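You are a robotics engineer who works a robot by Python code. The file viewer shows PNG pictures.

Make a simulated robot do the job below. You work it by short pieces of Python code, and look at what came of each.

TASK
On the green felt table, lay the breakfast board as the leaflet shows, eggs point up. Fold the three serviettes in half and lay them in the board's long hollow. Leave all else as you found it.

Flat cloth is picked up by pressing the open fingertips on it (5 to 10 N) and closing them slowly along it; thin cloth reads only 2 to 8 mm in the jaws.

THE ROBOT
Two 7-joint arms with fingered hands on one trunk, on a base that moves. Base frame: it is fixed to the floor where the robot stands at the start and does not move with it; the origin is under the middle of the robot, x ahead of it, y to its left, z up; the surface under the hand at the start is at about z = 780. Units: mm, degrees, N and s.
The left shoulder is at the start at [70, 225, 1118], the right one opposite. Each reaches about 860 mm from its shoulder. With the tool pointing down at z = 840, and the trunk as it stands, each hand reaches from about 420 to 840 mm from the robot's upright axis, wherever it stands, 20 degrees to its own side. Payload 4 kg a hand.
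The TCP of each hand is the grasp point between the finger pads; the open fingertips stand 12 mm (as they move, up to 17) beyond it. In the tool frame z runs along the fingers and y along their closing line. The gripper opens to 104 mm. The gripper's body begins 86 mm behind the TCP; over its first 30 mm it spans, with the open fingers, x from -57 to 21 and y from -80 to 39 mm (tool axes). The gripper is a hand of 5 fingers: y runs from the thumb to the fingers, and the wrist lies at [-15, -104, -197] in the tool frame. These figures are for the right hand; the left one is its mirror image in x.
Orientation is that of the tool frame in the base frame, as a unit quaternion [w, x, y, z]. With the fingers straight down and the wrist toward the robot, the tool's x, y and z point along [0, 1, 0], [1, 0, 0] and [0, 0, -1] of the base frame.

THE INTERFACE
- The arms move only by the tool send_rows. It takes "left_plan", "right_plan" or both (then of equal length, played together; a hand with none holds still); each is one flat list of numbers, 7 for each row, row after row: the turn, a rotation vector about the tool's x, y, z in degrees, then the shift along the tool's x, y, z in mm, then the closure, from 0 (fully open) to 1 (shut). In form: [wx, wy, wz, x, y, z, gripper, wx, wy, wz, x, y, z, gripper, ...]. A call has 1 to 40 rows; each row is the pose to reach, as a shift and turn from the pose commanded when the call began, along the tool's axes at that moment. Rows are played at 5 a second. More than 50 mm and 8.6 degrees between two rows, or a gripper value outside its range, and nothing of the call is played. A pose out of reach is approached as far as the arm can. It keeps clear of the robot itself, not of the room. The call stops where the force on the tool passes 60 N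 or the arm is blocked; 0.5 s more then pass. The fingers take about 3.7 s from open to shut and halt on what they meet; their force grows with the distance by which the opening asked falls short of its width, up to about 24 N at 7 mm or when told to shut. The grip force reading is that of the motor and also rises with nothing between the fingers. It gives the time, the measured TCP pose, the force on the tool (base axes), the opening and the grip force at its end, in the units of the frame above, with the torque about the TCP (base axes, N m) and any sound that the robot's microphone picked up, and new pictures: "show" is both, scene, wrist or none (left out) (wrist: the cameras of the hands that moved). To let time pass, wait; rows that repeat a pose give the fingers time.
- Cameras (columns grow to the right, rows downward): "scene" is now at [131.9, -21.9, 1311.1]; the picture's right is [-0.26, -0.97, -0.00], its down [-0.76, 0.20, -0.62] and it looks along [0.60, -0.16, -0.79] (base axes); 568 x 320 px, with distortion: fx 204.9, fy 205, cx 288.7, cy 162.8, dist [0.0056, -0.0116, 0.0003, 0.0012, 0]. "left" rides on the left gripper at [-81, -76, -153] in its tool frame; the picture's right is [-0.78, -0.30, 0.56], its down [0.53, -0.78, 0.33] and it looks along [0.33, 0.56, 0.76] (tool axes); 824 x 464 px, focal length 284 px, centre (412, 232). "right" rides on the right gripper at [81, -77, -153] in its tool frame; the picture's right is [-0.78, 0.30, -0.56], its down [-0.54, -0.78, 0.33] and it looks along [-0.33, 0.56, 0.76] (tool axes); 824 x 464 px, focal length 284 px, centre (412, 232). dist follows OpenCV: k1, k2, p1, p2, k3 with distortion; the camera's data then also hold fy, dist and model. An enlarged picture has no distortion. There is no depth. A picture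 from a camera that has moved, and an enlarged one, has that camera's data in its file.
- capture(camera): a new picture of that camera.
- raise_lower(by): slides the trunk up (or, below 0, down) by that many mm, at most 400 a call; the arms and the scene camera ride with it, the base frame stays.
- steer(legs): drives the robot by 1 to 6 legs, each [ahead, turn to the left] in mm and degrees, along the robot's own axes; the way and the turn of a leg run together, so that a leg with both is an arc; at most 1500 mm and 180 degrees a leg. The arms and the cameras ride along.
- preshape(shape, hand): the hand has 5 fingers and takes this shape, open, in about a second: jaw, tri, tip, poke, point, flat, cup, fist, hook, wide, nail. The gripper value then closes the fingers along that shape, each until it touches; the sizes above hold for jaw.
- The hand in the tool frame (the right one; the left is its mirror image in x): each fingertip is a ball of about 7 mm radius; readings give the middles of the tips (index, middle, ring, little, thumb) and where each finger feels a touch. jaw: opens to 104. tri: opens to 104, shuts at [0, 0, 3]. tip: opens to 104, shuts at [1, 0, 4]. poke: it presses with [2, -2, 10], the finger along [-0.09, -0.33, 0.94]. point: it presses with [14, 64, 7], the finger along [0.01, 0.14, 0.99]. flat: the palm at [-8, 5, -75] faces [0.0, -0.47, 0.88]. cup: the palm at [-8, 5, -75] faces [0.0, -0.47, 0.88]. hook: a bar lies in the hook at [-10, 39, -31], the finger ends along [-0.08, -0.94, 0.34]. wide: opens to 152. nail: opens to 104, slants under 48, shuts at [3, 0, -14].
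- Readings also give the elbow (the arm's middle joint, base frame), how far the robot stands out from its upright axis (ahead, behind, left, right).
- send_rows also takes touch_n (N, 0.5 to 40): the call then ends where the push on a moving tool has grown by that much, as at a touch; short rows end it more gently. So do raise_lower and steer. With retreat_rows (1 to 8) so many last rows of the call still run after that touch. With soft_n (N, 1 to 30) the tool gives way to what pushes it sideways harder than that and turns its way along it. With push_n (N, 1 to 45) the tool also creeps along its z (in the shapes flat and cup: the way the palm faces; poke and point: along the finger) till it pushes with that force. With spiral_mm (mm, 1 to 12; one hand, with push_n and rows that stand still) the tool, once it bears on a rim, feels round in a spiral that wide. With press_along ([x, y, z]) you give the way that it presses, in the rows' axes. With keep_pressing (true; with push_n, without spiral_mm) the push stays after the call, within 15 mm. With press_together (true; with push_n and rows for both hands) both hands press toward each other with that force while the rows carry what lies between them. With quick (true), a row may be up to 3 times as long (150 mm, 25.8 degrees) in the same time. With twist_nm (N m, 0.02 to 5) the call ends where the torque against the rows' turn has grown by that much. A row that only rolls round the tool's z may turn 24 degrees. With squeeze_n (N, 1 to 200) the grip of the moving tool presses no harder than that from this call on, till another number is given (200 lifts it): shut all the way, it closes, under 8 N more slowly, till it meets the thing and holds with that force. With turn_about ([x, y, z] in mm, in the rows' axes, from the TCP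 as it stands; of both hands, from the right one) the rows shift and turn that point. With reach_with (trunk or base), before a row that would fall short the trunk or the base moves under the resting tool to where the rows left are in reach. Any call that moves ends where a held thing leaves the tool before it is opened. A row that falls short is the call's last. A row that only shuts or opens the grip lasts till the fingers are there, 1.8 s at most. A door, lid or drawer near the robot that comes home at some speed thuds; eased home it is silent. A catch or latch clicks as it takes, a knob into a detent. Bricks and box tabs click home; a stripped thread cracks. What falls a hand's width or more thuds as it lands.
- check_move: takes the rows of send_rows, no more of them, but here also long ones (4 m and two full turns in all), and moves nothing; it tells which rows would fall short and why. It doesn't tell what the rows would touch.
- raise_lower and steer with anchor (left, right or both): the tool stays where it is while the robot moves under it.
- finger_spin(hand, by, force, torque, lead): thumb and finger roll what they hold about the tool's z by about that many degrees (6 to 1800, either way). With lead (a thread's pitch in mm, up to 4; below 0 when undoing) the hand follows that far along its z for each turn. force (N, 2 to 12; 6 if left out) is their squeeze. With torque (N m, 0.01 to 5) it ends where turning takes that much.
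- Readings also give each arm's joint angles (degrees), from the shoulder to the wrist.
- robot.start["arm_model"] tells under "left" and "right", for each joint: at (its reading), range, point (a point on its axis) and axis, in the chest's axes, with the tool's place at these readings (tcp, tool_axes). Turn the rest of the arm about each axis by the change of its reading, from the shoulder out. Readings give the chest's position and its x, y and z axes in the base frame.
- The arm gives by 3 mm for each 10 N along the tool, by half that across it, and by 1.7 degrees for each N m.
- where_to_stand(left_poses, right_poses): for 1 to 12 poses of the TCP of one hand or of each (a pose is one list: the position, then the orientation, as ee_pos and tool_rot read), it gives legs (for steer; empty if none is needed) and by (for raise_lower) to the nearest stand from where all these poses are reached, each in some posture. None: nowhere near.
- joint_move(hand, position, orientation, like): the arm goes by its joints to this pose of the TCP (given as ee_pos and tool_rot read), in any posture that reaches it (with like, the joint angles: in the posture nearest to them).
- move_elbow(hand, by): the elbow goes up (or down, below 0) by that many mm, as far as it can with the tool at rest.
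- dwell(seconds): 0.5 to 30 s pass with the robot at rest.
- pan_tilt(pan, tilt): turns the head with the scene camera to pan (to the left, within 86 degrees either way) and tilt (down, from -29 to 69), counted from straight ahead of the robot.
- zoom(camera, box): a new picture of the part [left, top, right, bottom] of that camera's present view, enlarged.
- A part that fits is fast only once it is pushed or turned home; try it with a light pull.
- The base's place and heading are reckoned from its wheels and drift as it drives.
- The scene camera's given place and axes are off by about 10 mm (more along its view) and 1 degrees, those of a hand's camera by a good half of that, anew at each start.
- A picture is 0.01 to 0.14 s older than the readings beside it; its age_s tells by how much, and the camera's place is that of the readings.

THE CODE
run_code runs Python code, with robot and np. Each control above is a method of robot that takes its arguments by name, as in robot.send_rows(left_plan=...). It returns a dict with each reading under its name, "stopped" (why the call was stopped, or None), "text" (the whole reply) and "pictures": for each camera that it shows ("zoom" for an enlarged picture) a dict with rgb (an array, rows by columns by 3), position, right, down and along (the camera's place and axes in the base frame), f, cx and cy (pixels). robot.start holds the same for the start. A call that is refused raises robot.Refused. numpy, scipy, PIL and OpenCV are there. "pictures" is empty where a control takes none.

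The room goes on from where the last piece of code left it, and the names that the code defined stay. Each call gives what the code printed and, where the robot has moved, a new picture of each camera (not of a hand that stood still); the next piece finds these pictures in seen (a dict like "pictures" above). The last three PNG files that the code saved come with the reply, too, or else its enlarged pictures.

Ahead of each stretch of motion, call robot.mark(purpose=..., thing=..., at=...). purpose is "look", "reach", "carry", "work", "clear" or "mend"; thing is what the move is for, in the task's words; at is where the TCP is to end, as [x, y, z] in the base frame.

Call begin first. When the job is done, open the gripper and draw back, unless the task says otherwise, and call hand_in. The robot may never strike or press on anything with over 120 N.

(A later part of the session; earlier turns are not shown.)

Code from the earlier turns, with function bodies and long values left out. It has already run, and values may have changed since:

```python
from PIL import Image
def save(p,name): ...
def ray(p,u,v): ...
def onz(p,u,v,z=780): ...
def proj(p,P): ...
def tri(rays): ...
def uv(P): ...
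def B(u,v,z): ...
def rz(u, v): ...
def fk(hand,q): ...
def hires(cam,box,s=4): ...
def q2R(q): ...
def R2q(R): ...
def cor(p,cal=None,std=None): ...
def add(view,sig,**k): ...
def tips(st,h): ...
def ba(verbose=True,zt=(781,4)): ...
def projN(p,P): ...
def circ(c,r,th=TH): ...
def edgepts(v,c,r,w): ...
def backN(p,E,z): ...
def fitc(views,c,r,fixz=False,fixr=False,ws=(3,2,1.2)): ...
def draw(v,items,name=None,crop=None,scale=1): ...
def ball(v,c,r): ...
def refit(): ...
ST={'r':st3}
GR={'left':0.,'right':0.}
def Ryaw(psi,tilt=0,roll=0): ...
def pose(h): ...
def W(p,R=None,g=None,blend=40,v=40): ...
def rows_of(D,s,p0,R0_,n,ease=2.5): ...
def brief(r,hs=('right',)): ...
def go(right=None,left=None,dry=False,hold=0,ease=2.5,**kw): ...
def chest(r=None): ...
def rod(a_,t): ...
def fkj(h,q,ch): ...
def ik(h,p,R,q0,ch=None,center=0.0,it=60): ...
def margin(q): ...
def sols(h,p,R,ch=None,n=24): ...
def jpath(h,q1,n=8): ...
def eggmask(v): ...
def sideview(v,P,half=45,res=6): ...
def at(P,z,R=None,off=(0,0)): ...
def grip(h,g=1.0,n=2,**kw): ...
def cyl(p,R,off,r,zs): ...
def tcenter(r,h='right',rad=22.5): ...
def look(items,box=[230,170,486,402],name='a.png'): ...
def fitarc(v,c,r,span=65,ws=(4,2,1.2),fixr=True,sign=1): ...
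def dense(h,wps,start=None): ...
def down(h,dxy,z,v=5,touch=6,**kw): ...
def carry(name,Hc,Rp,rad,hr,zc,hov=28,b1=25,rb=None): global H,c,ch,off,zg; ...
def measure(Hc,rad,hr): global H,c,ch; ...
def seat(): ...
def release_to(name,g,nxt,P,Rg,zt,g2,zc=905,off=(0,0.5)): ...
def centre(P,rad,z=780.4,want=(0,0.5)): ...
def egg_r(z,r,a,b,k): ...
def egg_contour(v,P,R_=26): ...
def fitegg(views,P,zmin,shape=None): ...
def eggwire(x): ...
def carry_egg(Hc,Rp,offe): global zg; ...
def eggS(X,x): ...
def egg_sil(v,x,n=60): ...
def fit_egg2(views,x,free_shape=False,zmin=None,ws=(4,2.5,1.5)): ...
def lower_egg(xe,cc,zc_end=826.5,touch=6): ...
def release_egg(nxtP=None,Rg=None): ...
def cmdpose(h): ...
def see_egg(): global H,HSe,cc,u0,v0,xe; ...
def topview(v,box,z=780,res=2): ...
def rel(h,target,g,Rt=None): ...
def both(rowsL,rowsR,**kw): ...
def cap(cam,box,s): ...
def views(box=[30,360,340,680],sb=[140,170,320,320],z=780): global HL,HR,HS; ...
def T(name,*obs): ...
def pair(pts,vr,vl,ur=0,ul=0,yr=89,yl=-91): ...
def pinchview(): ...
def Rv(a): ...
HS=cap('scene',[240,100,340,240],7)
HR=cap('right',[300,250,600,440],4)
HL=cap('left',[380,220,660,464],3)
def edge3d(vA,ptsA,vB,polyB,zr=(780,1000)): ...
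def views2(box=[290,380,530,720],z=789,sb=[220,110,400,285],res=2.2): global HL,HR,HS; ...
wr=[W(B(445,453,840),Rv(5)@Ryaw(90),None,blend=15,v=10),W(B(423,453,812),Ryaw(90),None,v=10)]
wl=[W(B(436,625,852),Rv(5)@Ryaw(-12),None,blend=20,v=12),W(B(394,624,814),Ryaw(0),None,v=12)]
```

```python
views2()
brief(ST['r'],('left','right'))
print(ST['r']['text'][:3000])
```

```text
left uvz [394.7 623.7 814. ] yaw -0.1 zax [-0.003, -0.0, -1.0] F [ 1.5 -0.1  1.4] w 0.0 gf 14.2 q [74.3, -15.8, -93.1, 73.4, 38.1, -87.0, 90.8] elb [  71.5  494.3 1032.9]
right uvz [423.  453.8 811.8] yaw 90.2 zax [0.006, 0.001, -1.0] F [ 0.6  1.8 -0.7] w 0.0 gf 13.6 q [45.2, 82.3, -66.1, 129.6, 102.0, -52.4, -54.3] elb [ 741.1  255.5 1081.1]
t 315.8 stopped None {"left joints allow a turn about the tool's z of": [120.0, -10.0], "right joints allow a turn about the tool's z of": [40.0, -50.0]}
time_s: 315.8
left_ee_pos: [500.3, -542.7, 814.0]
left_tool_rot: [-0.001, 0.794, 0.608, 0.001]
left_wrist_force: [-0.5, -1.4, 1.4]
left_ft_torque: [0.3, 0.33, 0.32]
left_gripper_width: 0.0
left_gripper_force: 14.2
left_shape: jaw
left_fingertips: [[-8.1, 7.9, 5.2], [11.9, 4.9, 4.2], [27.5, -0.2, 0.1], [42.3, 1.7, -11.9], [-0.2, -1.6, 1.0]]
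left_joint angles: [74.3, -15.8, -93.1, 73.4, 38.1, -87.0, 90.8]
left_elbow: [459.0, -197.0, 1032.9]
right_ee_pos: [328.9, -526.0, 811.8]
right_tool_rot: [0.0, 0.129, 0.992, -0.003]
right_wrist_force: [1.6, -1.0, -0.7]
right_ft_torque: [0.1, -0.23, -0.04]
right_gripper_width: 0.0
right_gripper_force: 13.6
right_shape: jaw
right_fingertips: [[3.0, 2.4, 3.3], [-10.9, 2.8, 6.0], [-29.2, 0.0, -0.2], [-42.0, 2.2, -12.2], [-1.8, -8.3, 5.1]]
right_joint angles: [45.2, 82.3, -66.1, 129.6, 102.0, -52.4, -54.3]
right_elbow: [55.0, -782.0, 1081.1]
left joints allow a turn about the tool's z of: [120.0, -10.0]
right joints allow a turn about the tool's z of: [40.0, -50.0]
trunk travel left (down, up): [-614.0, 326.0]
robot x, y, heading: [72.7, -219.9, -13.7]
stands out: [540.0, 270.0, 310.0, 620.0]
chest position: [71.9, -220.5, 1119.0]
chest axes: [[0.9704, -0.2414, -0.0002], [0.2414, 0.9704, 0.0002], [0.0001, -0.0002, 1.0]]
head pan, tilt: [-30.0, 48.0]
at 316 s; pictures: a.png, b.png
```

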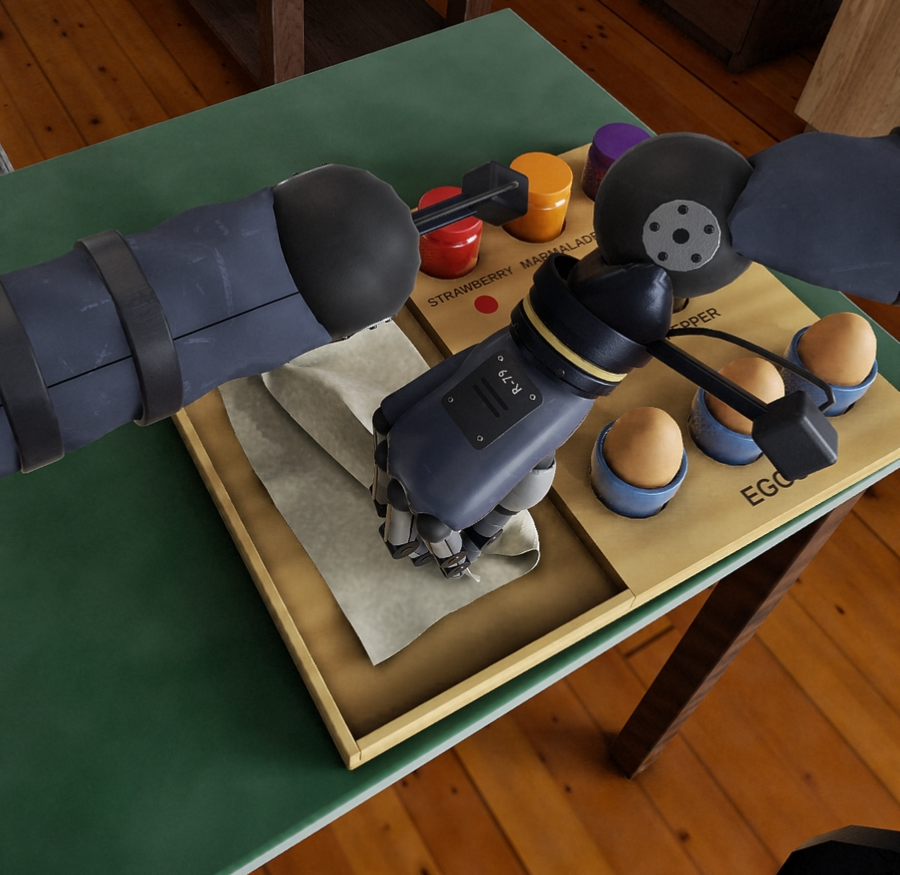

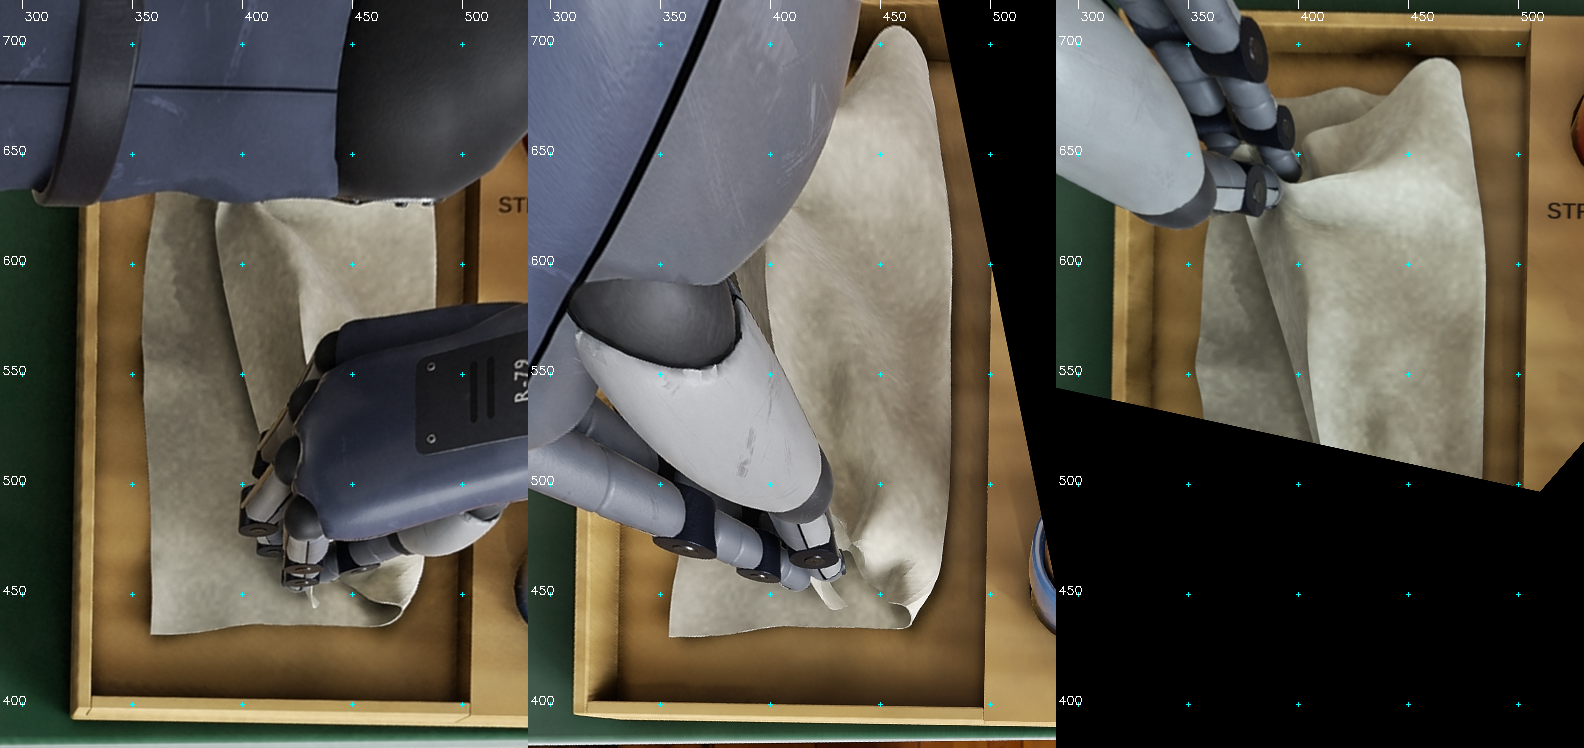

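```python
CP={h:cmdpose(h) for h in ('left','right')}
for h in CP: print(h,uv(CP[h][0]))
robot.mark(purpose='work',thing='white serviette',at=B(398,452,804).tolist())
rowsL=[];rowsR=[]
gs=[1.0,0.93,0.86,0.80,0.74,0.68,0.62,0.56,0.56]
for i,g in enumerate(gs):
    d=(1-g)*52
    z=[808,805,804,804,804,804,804,804,804][i]
    rowsR.append(rel('right',B(421-d,453,z),g))
    rowsL.append(rel('left',B(391,624+d,z+0.5),g))
r=both(rowsL,rowsR)
views2()
```

```text
left [393.9 623.9 814.1]
right [423.  452.9 811.8]
left uvz [391.4 646.8 804.1] yaw -0.1 zax [-0.006, -0.001, -1.0] F [0.1 1.4 1. ] w 43.2 gf 0.0 q [73.6, -15.8, -93.0, 68.7, 37.6, -83.4, 87.9] elb [  71.7  493.4 1030. ]
right uvz [398.4 453.2 804.1] yaw 90.1 zax [0.006, 0.003, -1.0] F [ 1.3  2.1 -1.1] w 45.0 gf 0.1 q [44.9, 78.0, -66.8, 130.7, 96.1, -52.0, -47.8] elb [ 735.5  272.7 1063. ]
t 317.9 stopped None {"left joints allow a turn about the tool's z of": [110.0, -10.0], "right joints allow a turn about the tool's z of": [40.0, -40.0]}
left [[-6.3, 29.4, 4.3], [11.5, 29.6, 3.9], [29.0, 29.3, -0.2], [43.0, 31.2, -11.9], [0.6, -29.4, 2.9]]
right [[6.6, 30.4, 3.6], [-11.5, 29.6, 3.9], [-27.8, 29.8, -0.5], [-42.6, 32.3, -11.7], [0.0, -30.9, 3.2]]
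at 318 s; pictures: scene, right, left, a.png, b.png
```

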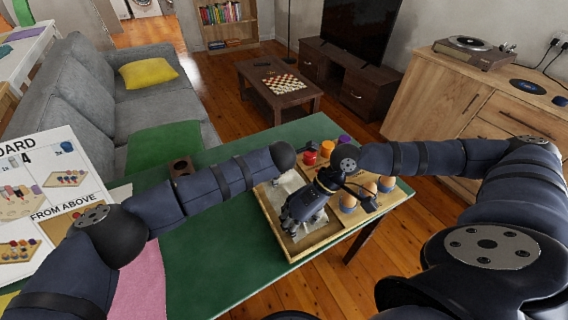

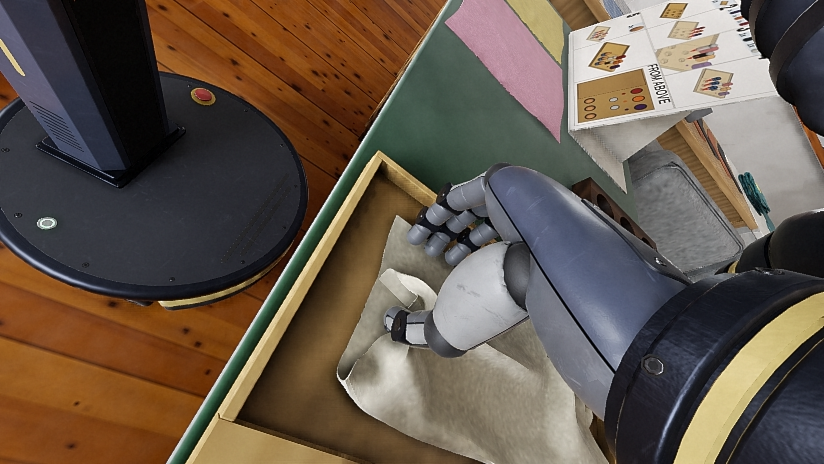

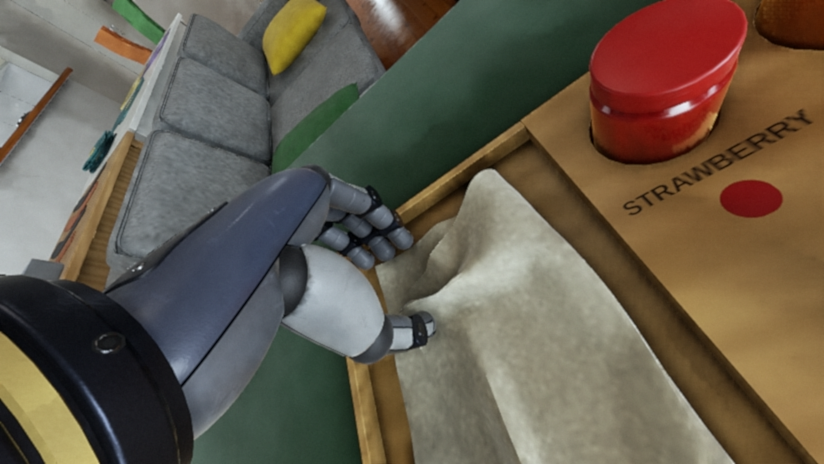

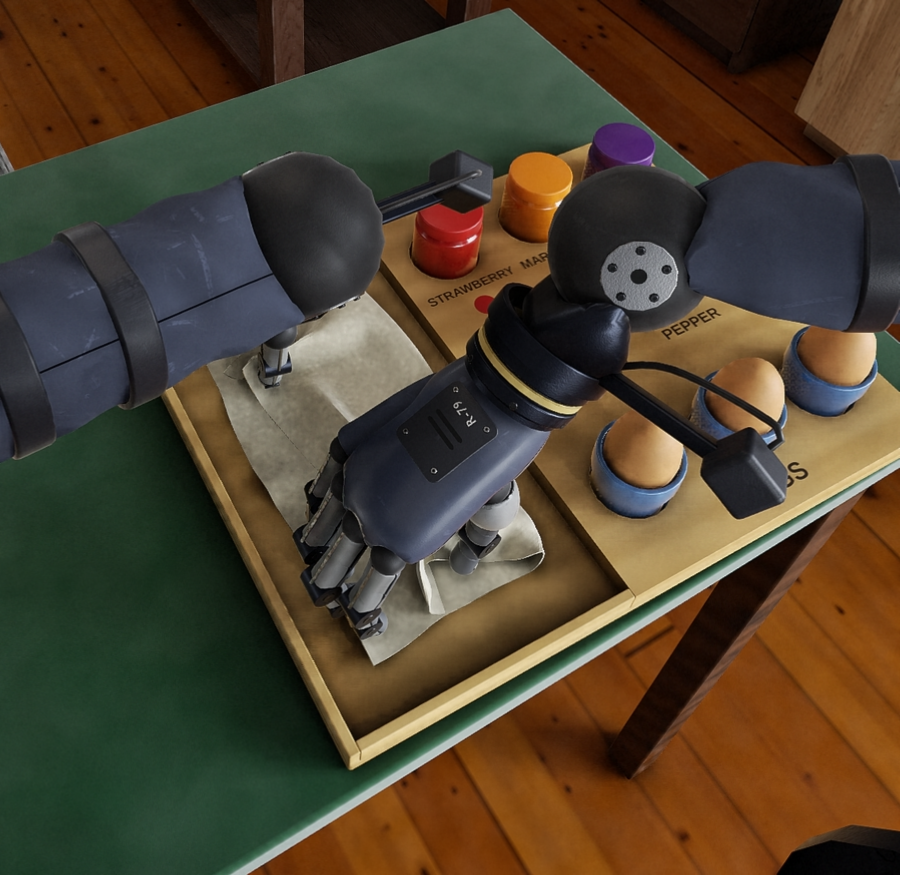

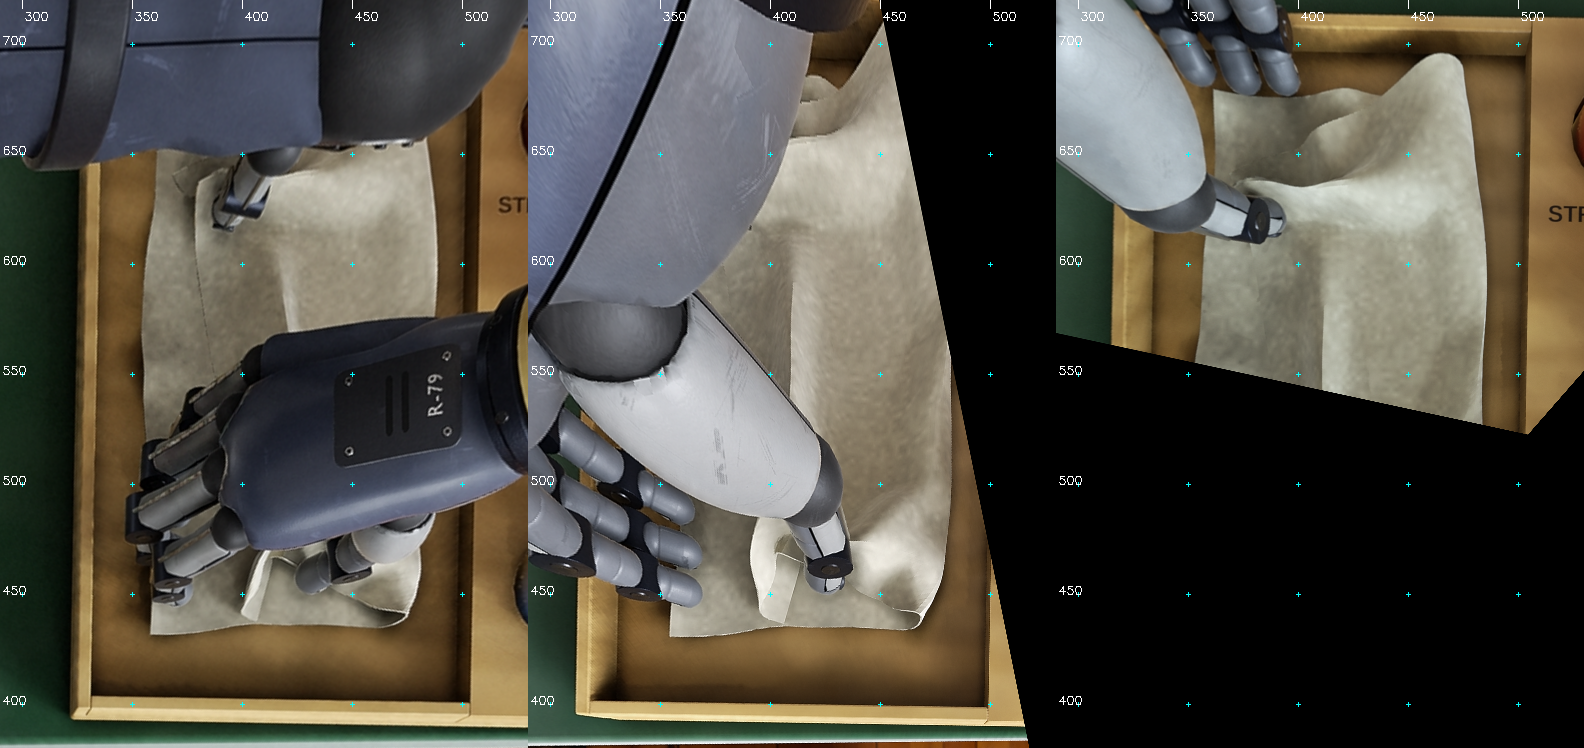

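```python
H1=cap('right',[330,200,490,400],5); H2=cap('left',[340,160,540,380],4.5)
H3=cap('scene',[290,205,345,250],6*2.5)
print(H1['rgb'].shape,H2['rgb'].shape,H3['rgb'].shape)
save(H1,'a.png'); save(H2,'b.png'); save(H3,'c.png')
```

```text
(1000, 800, 3) (990, 900, 3) (675, 825, 3)
at 318 s; pictures: a.png, b.png, c.png
```

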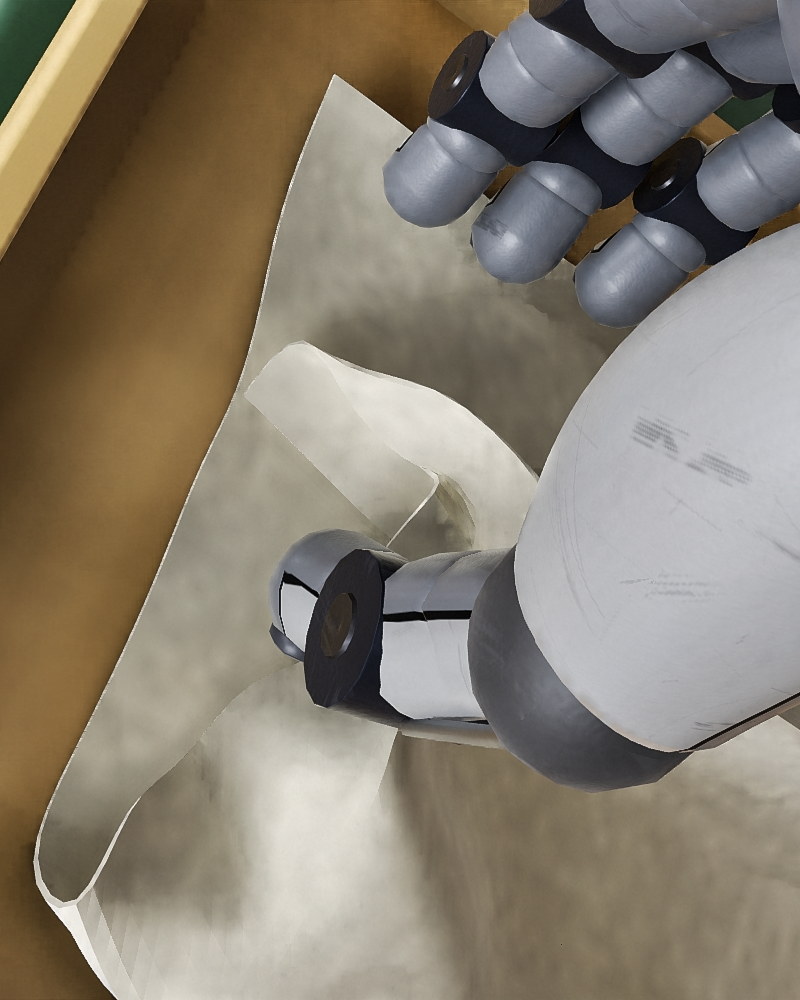

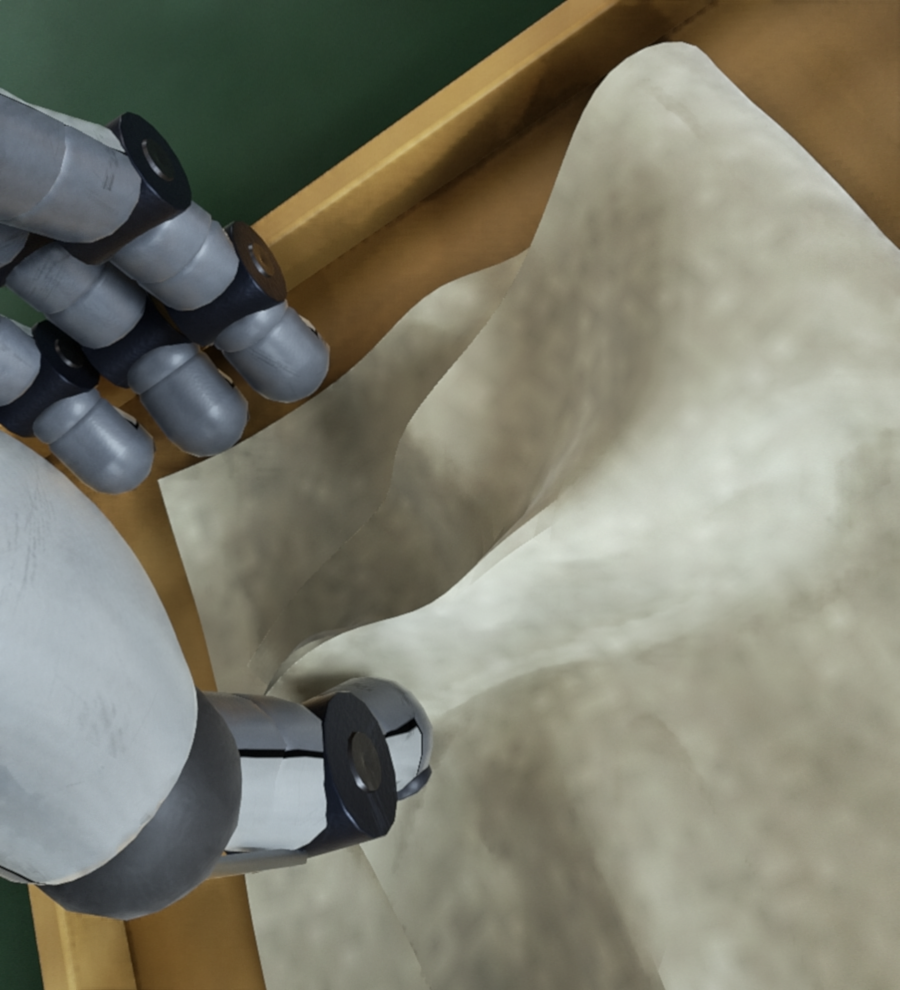

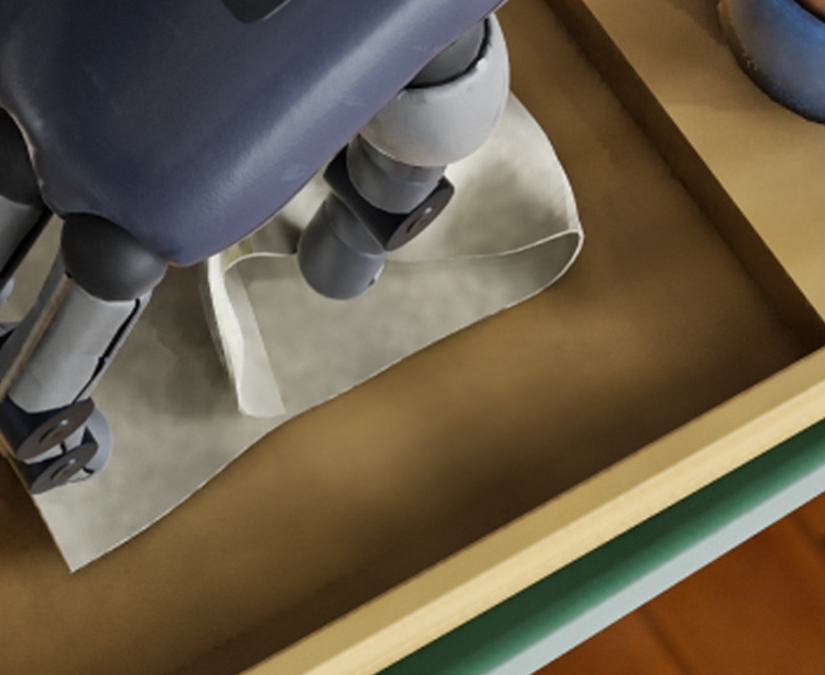

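```python
CP={h:cmdpose(h) for h in ('left','right')}
robot.mark(purpose='mend',thing='white serviette near corner',at=B(402,440,801).tolist())
rowsR=[rel('right',B(400,445,803.5),0.56),rel('right',B(402,439.5,801.5),0.60)]
for g in [0.66,0.72,0.78,0.84,0.90,1.0,1.0]:
    rowsR.append(rel('right',B(402,439.5,801.2),g))
r=both(None,rowsR)
H1=cap('right',[330,200,490,400],5); H3=cap('scene',[290,205,345,250],15)
save(H1,'a.png'); save(H3,'b.png')
```

```text
left uvz [391.5 646.6 804.1] yaw -0.1 zax [-0.006, -0.001, -1.0] F [0.4 1.2 1.4] w 43.2 gf 0.1 q [73.6, -15.8, -93.0, 68.7, 37.6, -83.4, 87.9] elb [  71.7  493.4 1030. ]
right uvz [402.4 439.2 801.3] yaw 90.1 zax [0.006, 0.003, -1.0] F [-1.2  1.2  0.1] w 0.0 gf 14.2 q [43.4, 80.4, -67.3, 132.7, 95.7, -50.1, -48.5] elb [ 739.3  262.3 1071. ]
t 322.6 stopped None {'left_mean force': [1.0, -0.71, 1.19], 'right_mean force': [2.15, 0.6, -0.35], "right joints allow a turn about the tool's z of": [30.0, -50.0]}
left [[-6.3, 29.4, 4.3], [11.5, 29.6, 3.9], [28.0, 31.1, 0.1], [43.0, 31.2, -11.9], [0.6, -29.4, 2.9]]
right [[3.4, 4.0, 4.8], [-10.9, 3.8, 3.6], [-27.8, -0.3, -0.3], [-43.3, 0.5, -12.0], [0.1, -4.2, 4.1]]
at 323 s; pictures: scene, right, a.png, b.png
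```

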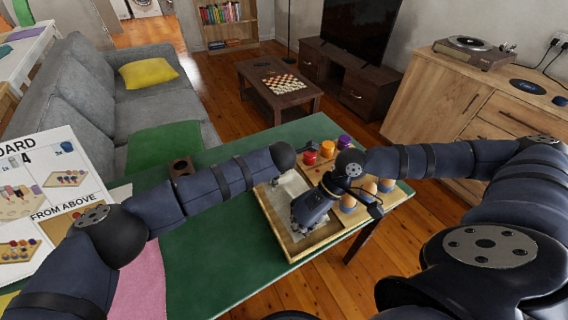

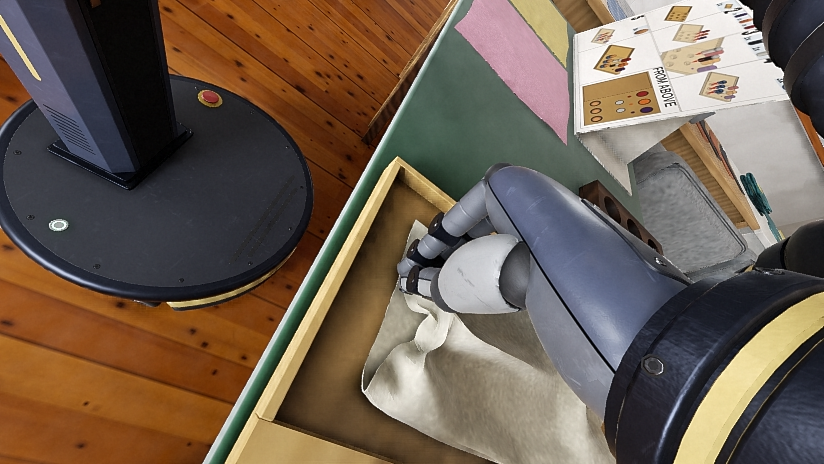

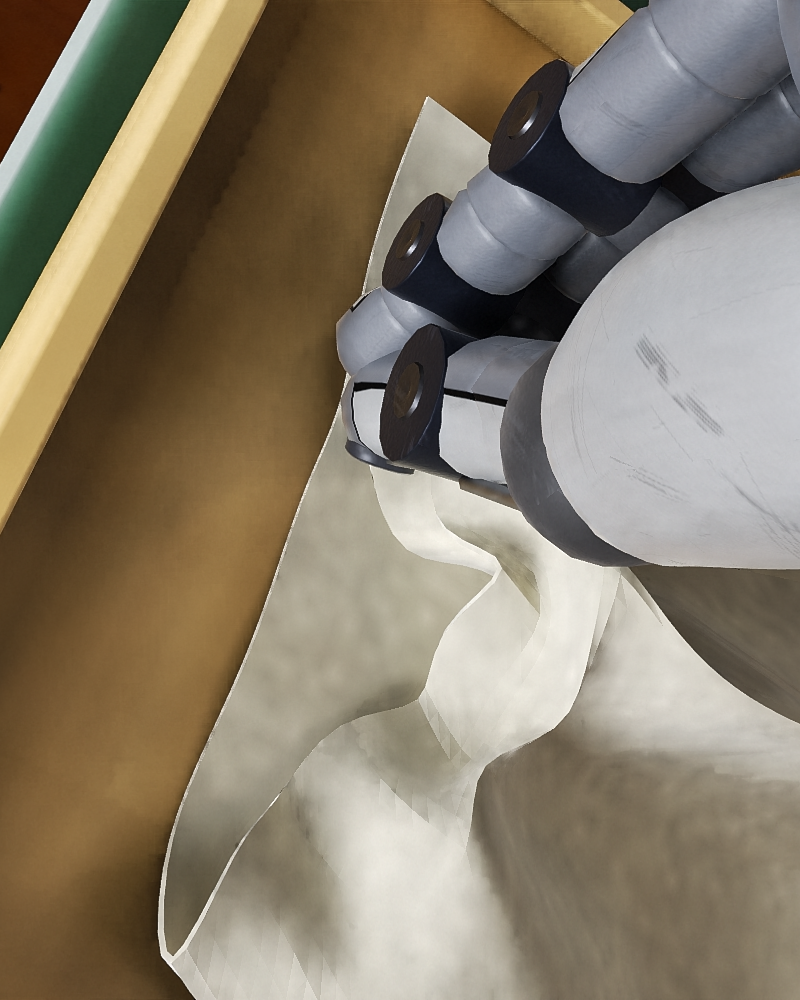

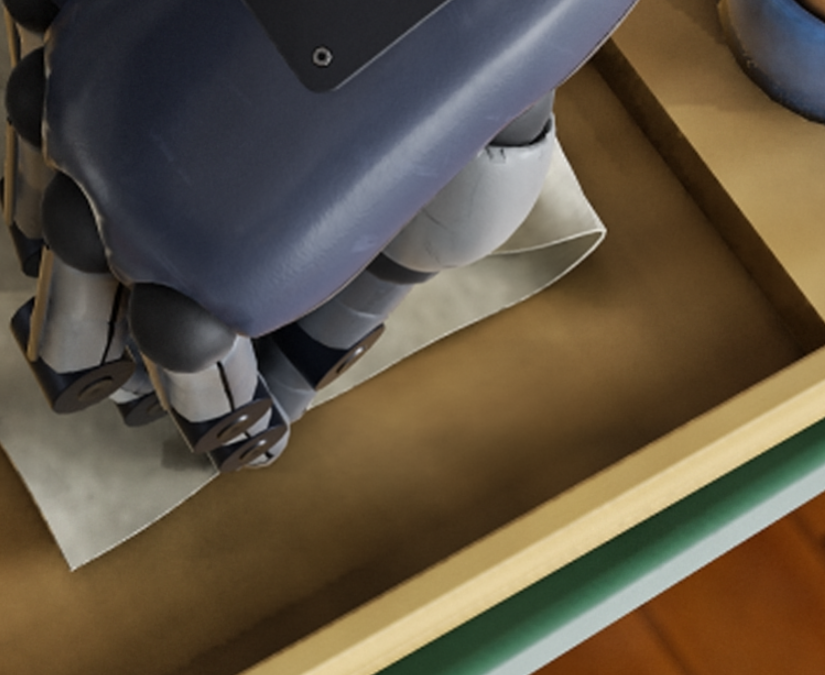

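```python
robot.mark(purpose='mend',thing='white serviette near corner',at=B(364,435,806).tolist())
r=go(right=[W(B(395,438,811),blend=8,v=12),W(B(364,435,807),v=12)])
views2()
H1=cap('right',[330,200,490,430],4); save(H1,'c.png')
```

```text
right uvz [364.7 434.6 806.9] yaw 90.1 zax [0.006, 0.003, -1.0] F [-1.1  0.4  0. ] w 0.0 gf 13.3 q [44.5, 74.3, -67.3, 135.8, 87.7, -52.2, -37.0] elb [ 728.7  286.4 1048. ]
t 324.3 stopped None {"right joints allow a turn about the tool's z of": [20.0, -30.0]}
at 325 s; pictures: scene, right, a.png, b.png, c.png
```

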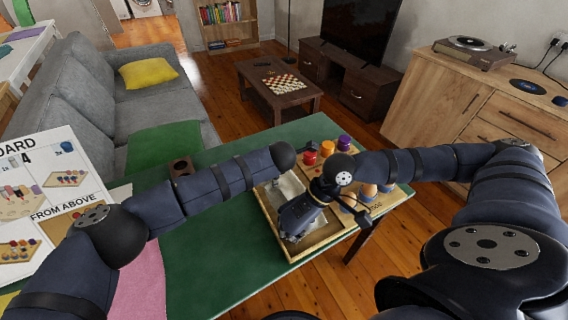

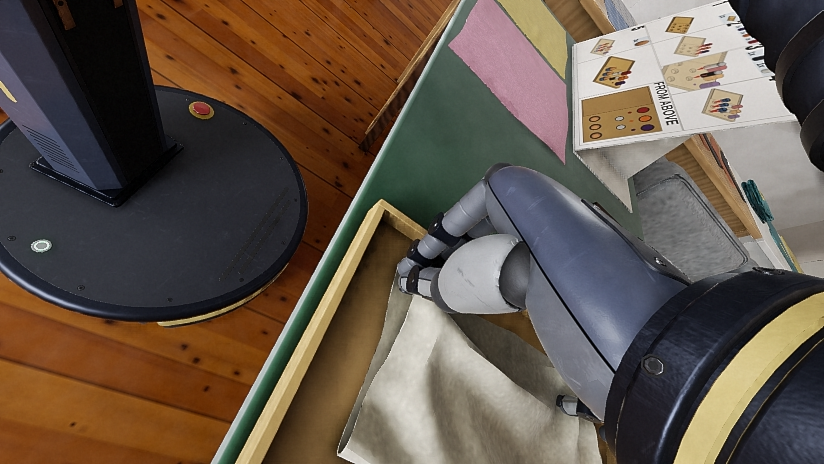

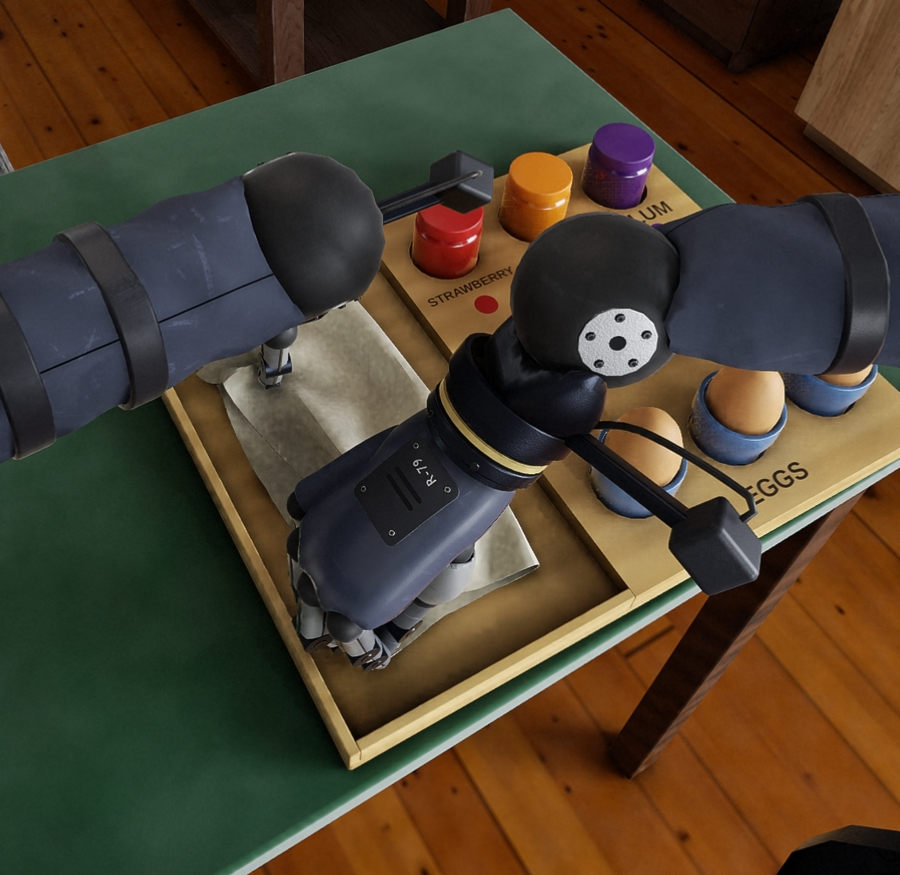

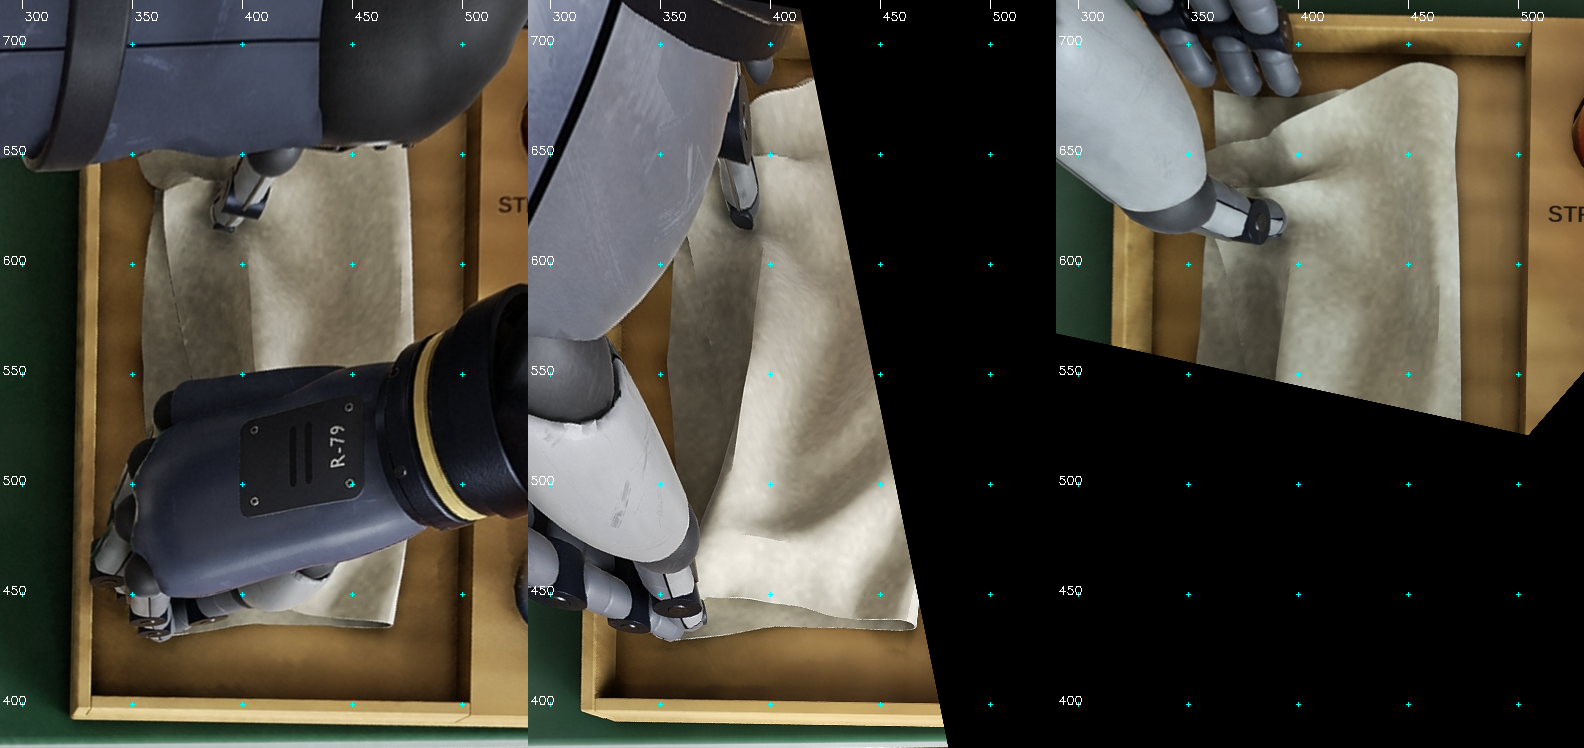

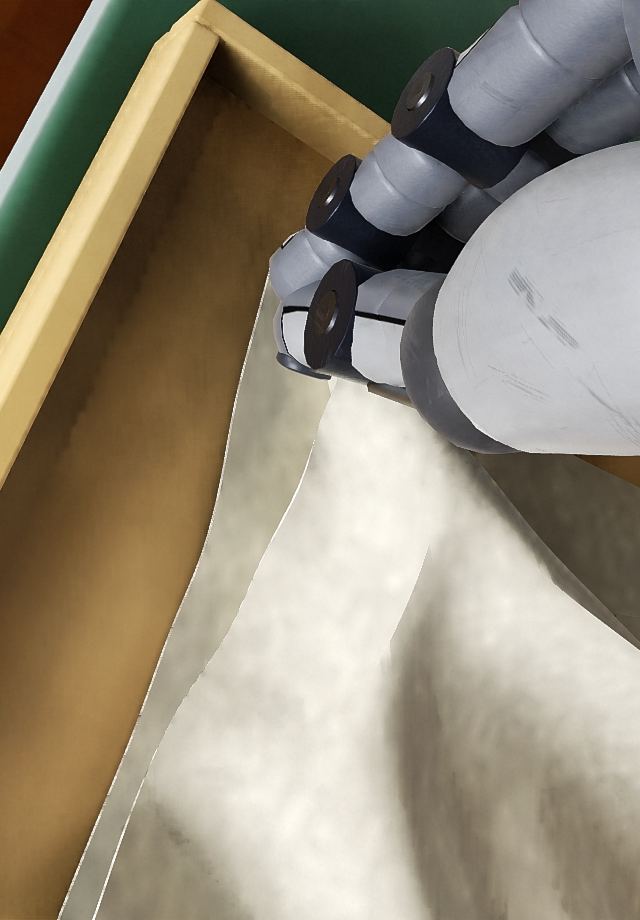

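```python
H2=cap('left',[340,200,500,360],5.5)
H3=cap('scene',[250,165,290,200],22)
save(H2,'a.png'); save(H3,'b.png')
```

```text
at 325 s; pictures: a.png, b.png
```

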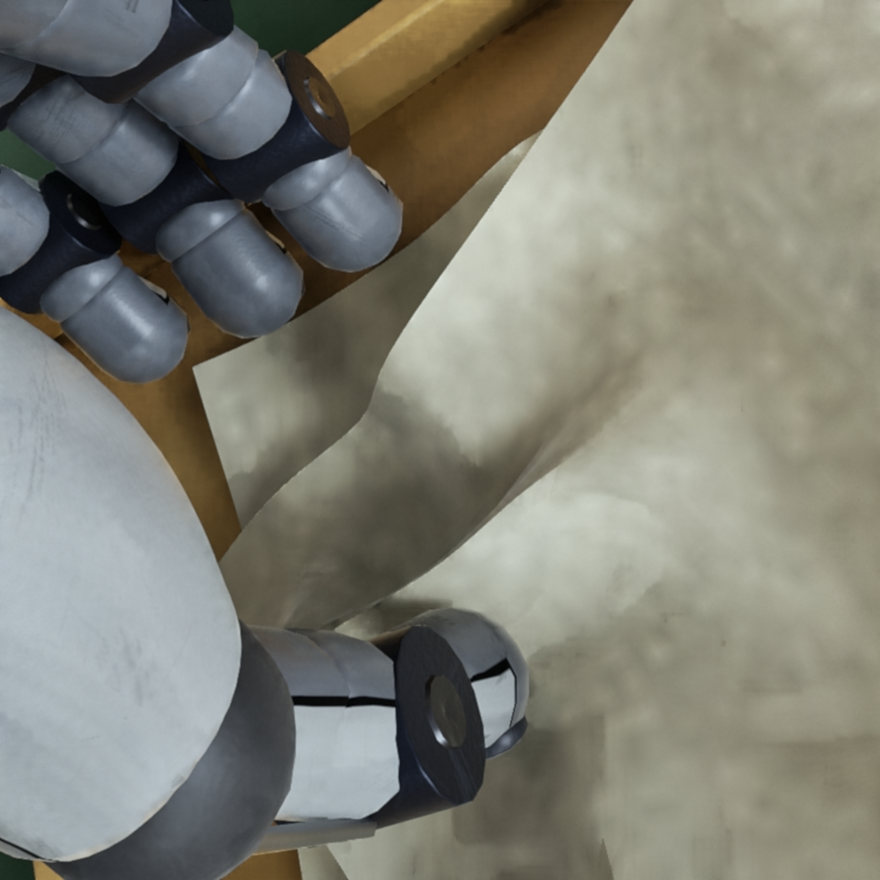

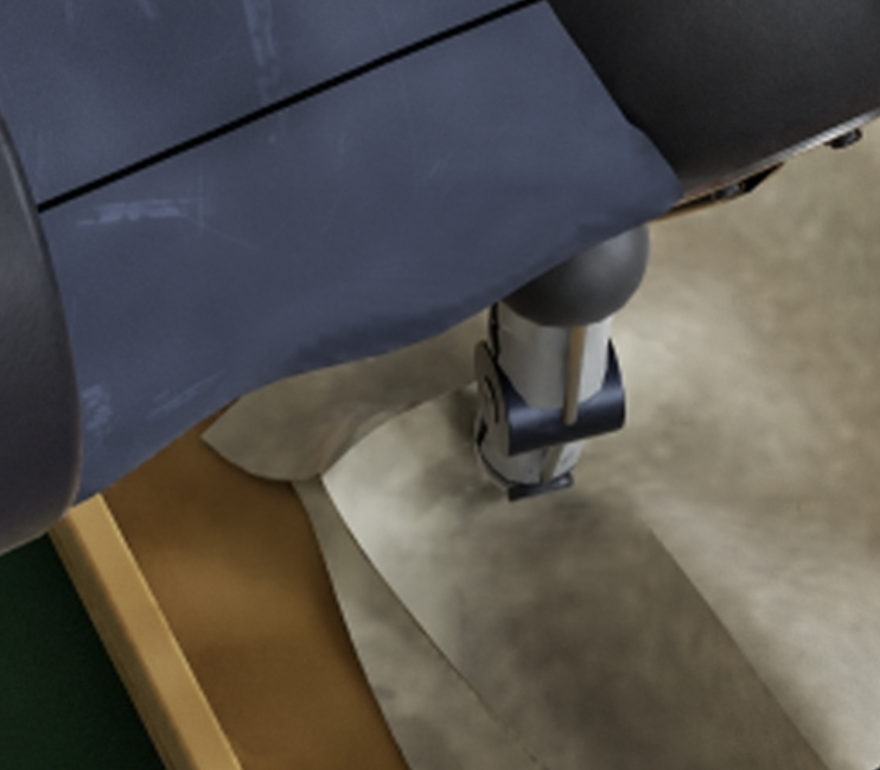

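```python
for nm,(x,y) in dict(corner=(202,437),edgeA=(295,482),pleat=(322,475),under=(330,590)).items():
    print(nm,[uv(onz(cor(H3),x,y,z)) for z in (788.5,792)])
for nm,(x,y) in dict(ucorner=(193,367),cross=(243,527),e1=(220,560),e2=(372,400)).items():
    print(nm,[uv(onz(cor(H2),x,y,z)) for z in (788.5,792)])
```

```text
corner [array([352.4, 648.4, 788.5]), array([351.6, 645.9, 792. ])]
edgeA [array([361. , 634.7, 788.5]), array([360.1, 632.2, 792. ])]
pleat [array([364.9, 633.9, 788.5]), array([364.1, 631.5, 792. ])]
under [array([357.5, 615.2, 788.5]), array([356.7, 612.9, 792. ])]
ucorner [array([361.4, 679.3, 788.5]), array([363.7, 677. , 792. ])]
cross [array([362.4, 653.5, 788.5]), array([364.7, 651.7, 792. ])]
e1 [array([357.5, 651.1, 788.5]), array([359.9, 649.4, 792. ])]
e2 [array([386.9, 659.3, 788.5]), array([388.7, 657.4, 792. ])]
at 325 s; pictures: none, as the robot has not moved
```

```python
robot.mark(purpose='mend',thing='white serviette far corner',at=B(355,648,815).tolist())
r=go(left=[W(B(388,647,824),blend=12,v=20),W(B(355,648,824),v=20)])
r=robot.preshape(shape='poke',hand='left'); ST['r']=r; brief(r,['left']); print(r['left_fingertips']); print(r['text'][:400])
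print([uv(t) for t in tips(r,'left')])
H2=cap('left',[300,160,560,400],3.5); save(H2,'a.png')
```

```text
left uvz [354.6 647.6 824. ] yaw -0.1 zax [-0.003, -0.0, -1.0] F [0.1 1.6 2.7] w 43.2 gf 0.2 q [75.8, -8.7, -91.8, 78.7, 39.0, -86.3, 88.7] elb [  32.   506.5 1039. ]
t 325.8 stopped None {"left joints allow a turn about the tool's z of": [130.0, -30.0]}
left uvz [354.9 647.4 823.9] yaw -0.1 zax [-0.006, -0.001, -1.0] F [0.1 1.4 2.7] w 0.0 gf 0.1 q [75.7, -8.8, -91.8, 78.6, 39.1, -86.3, 88.7] elb [  32.   506.5 1039. ]
t 327.4 stopped None {}
[[-1.8, 2.7, 2.8], [9.1, -2.8, -45.2], [25.1, -7.4, -48.2], [38.1, -9.4, -56.1], [-10.7, 0.9, -37.9]]
time_s: 327.4
left_ee_pos: [533.5, -510.4, 823.9]
left_tool_rot: [-0.002, 0.794, 0.608, 0.002]
left_wrist_force: [1.3, -0.5, 2.7]
left_ft_torque: [0.09, 0.25, 0.15]
left_gripper_width: 0.0
left_gripper_force: 0.1
left_shape: poke
left_fingertips: [[-1.8, 2.7, 2.8], [9.1, -2.8, -45.2], [25.1, -7.4, -48.2], [38.1, -9.4, -56.1], [-10.7, 0.9, -37.9]]
left_joint angles: [75.7, -8.8, -91.8, 78.6, 39.1, 
[array([356.7, 650.1, 821.1]), array([346.1, 644.7, 869.2]), array([330.1, 640.1, 872.2]), array([317.1, 638.1, 880.2]), array([365.8, 648.3, 861.7])]
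at 327 s; pictures: scene, left, a.png
```

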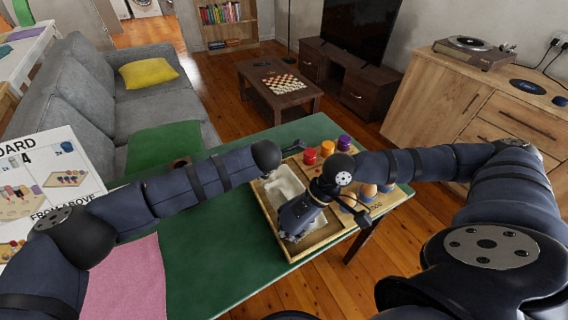

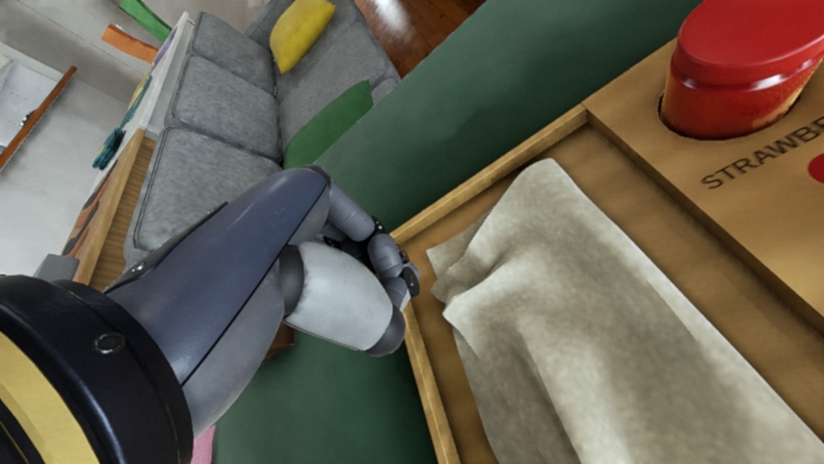

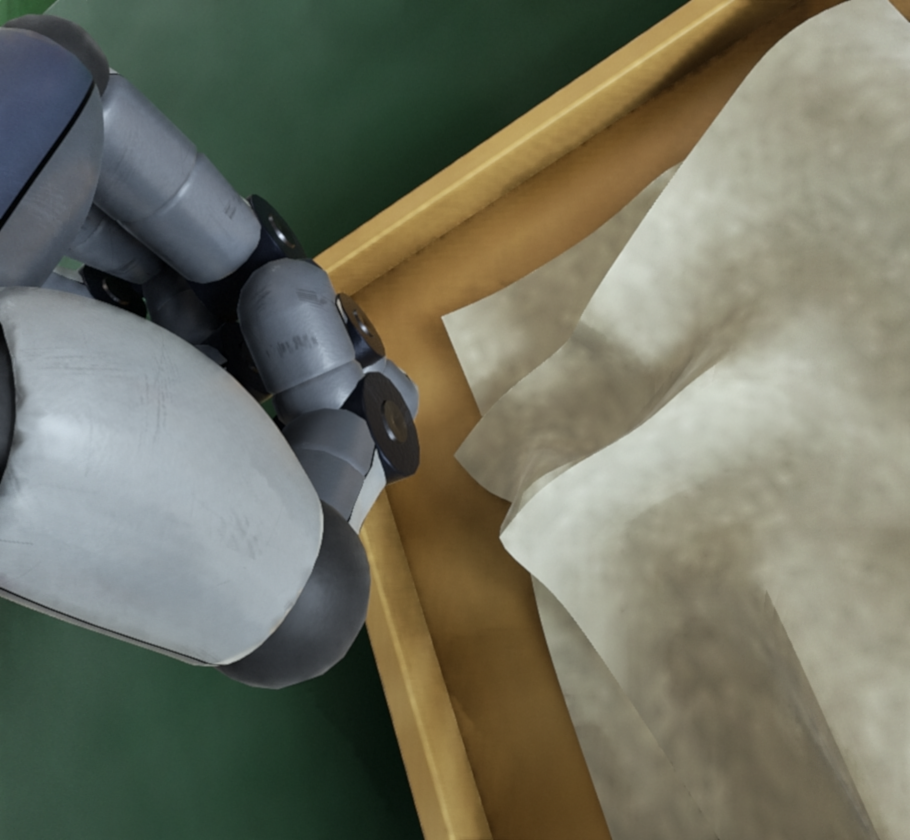

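```python
CP={h:cmdpose(h) for h in ('left','right')}
robot.mark(purpose='mend',thing='white serviette far corner',at=B(355,670,797.5).tolist())
g=GR['left']
rowsL=[rel('left',B(*p),g) for p in [(355,644.5,812),(355.2,643.5,803),(355.2,643.5,799.5),(355.2,643.5,797.6),(355.2,647,797.6),(355.2,652,797.6),(355.2,657.5,797.6)]]
r=both(rowsL,None)
H2=cap('left',[300,160,560,400],3.5); save(H2,'a.png')
```

```text
left uvz [355.8 657.6 798.2] yaw -0.1 zax [-0.006, -0.001, -1.0] F [ 0.8 -0.7  3.6] w 0.0 gf 0.0 q [73.3, -9.5, -93.0, 74.4, 37.1, -82.9, 87.6] elb [  36.4  501.5 1026. ]
right uvz [364.4 435.  806.6] yaw 90.1 zax [0.006, 0.003, -1.0] F [-0.2  0.4  0.7] w 0.0 gf 13.9 q [44.5, 74.2, -67.3, 135.7, 87.7, -52.1, -37.0] elb [ 728.5  287.3 1048. ]
t 329.2 stopped None {"left joints allow a turn about the tool's z of": [120.0, -30.0]}
left [[-3.3, -0.8, 2.5], [9.1, -2.9, -47.3], [24.6, -6.9, -55.1], [36.1, -8.9, -62.4], [-5.6, -2.4, -40.7]]
right [[3.4, 4.0, 4.8], [-10.9, 3.8, 3.6], [-27.8, -0.3, -0.3], [-43.3, 0.5, -12.0], [0.1, -4.2, 4.1]]
at 329 s; pictures: scene, left, a.png
```

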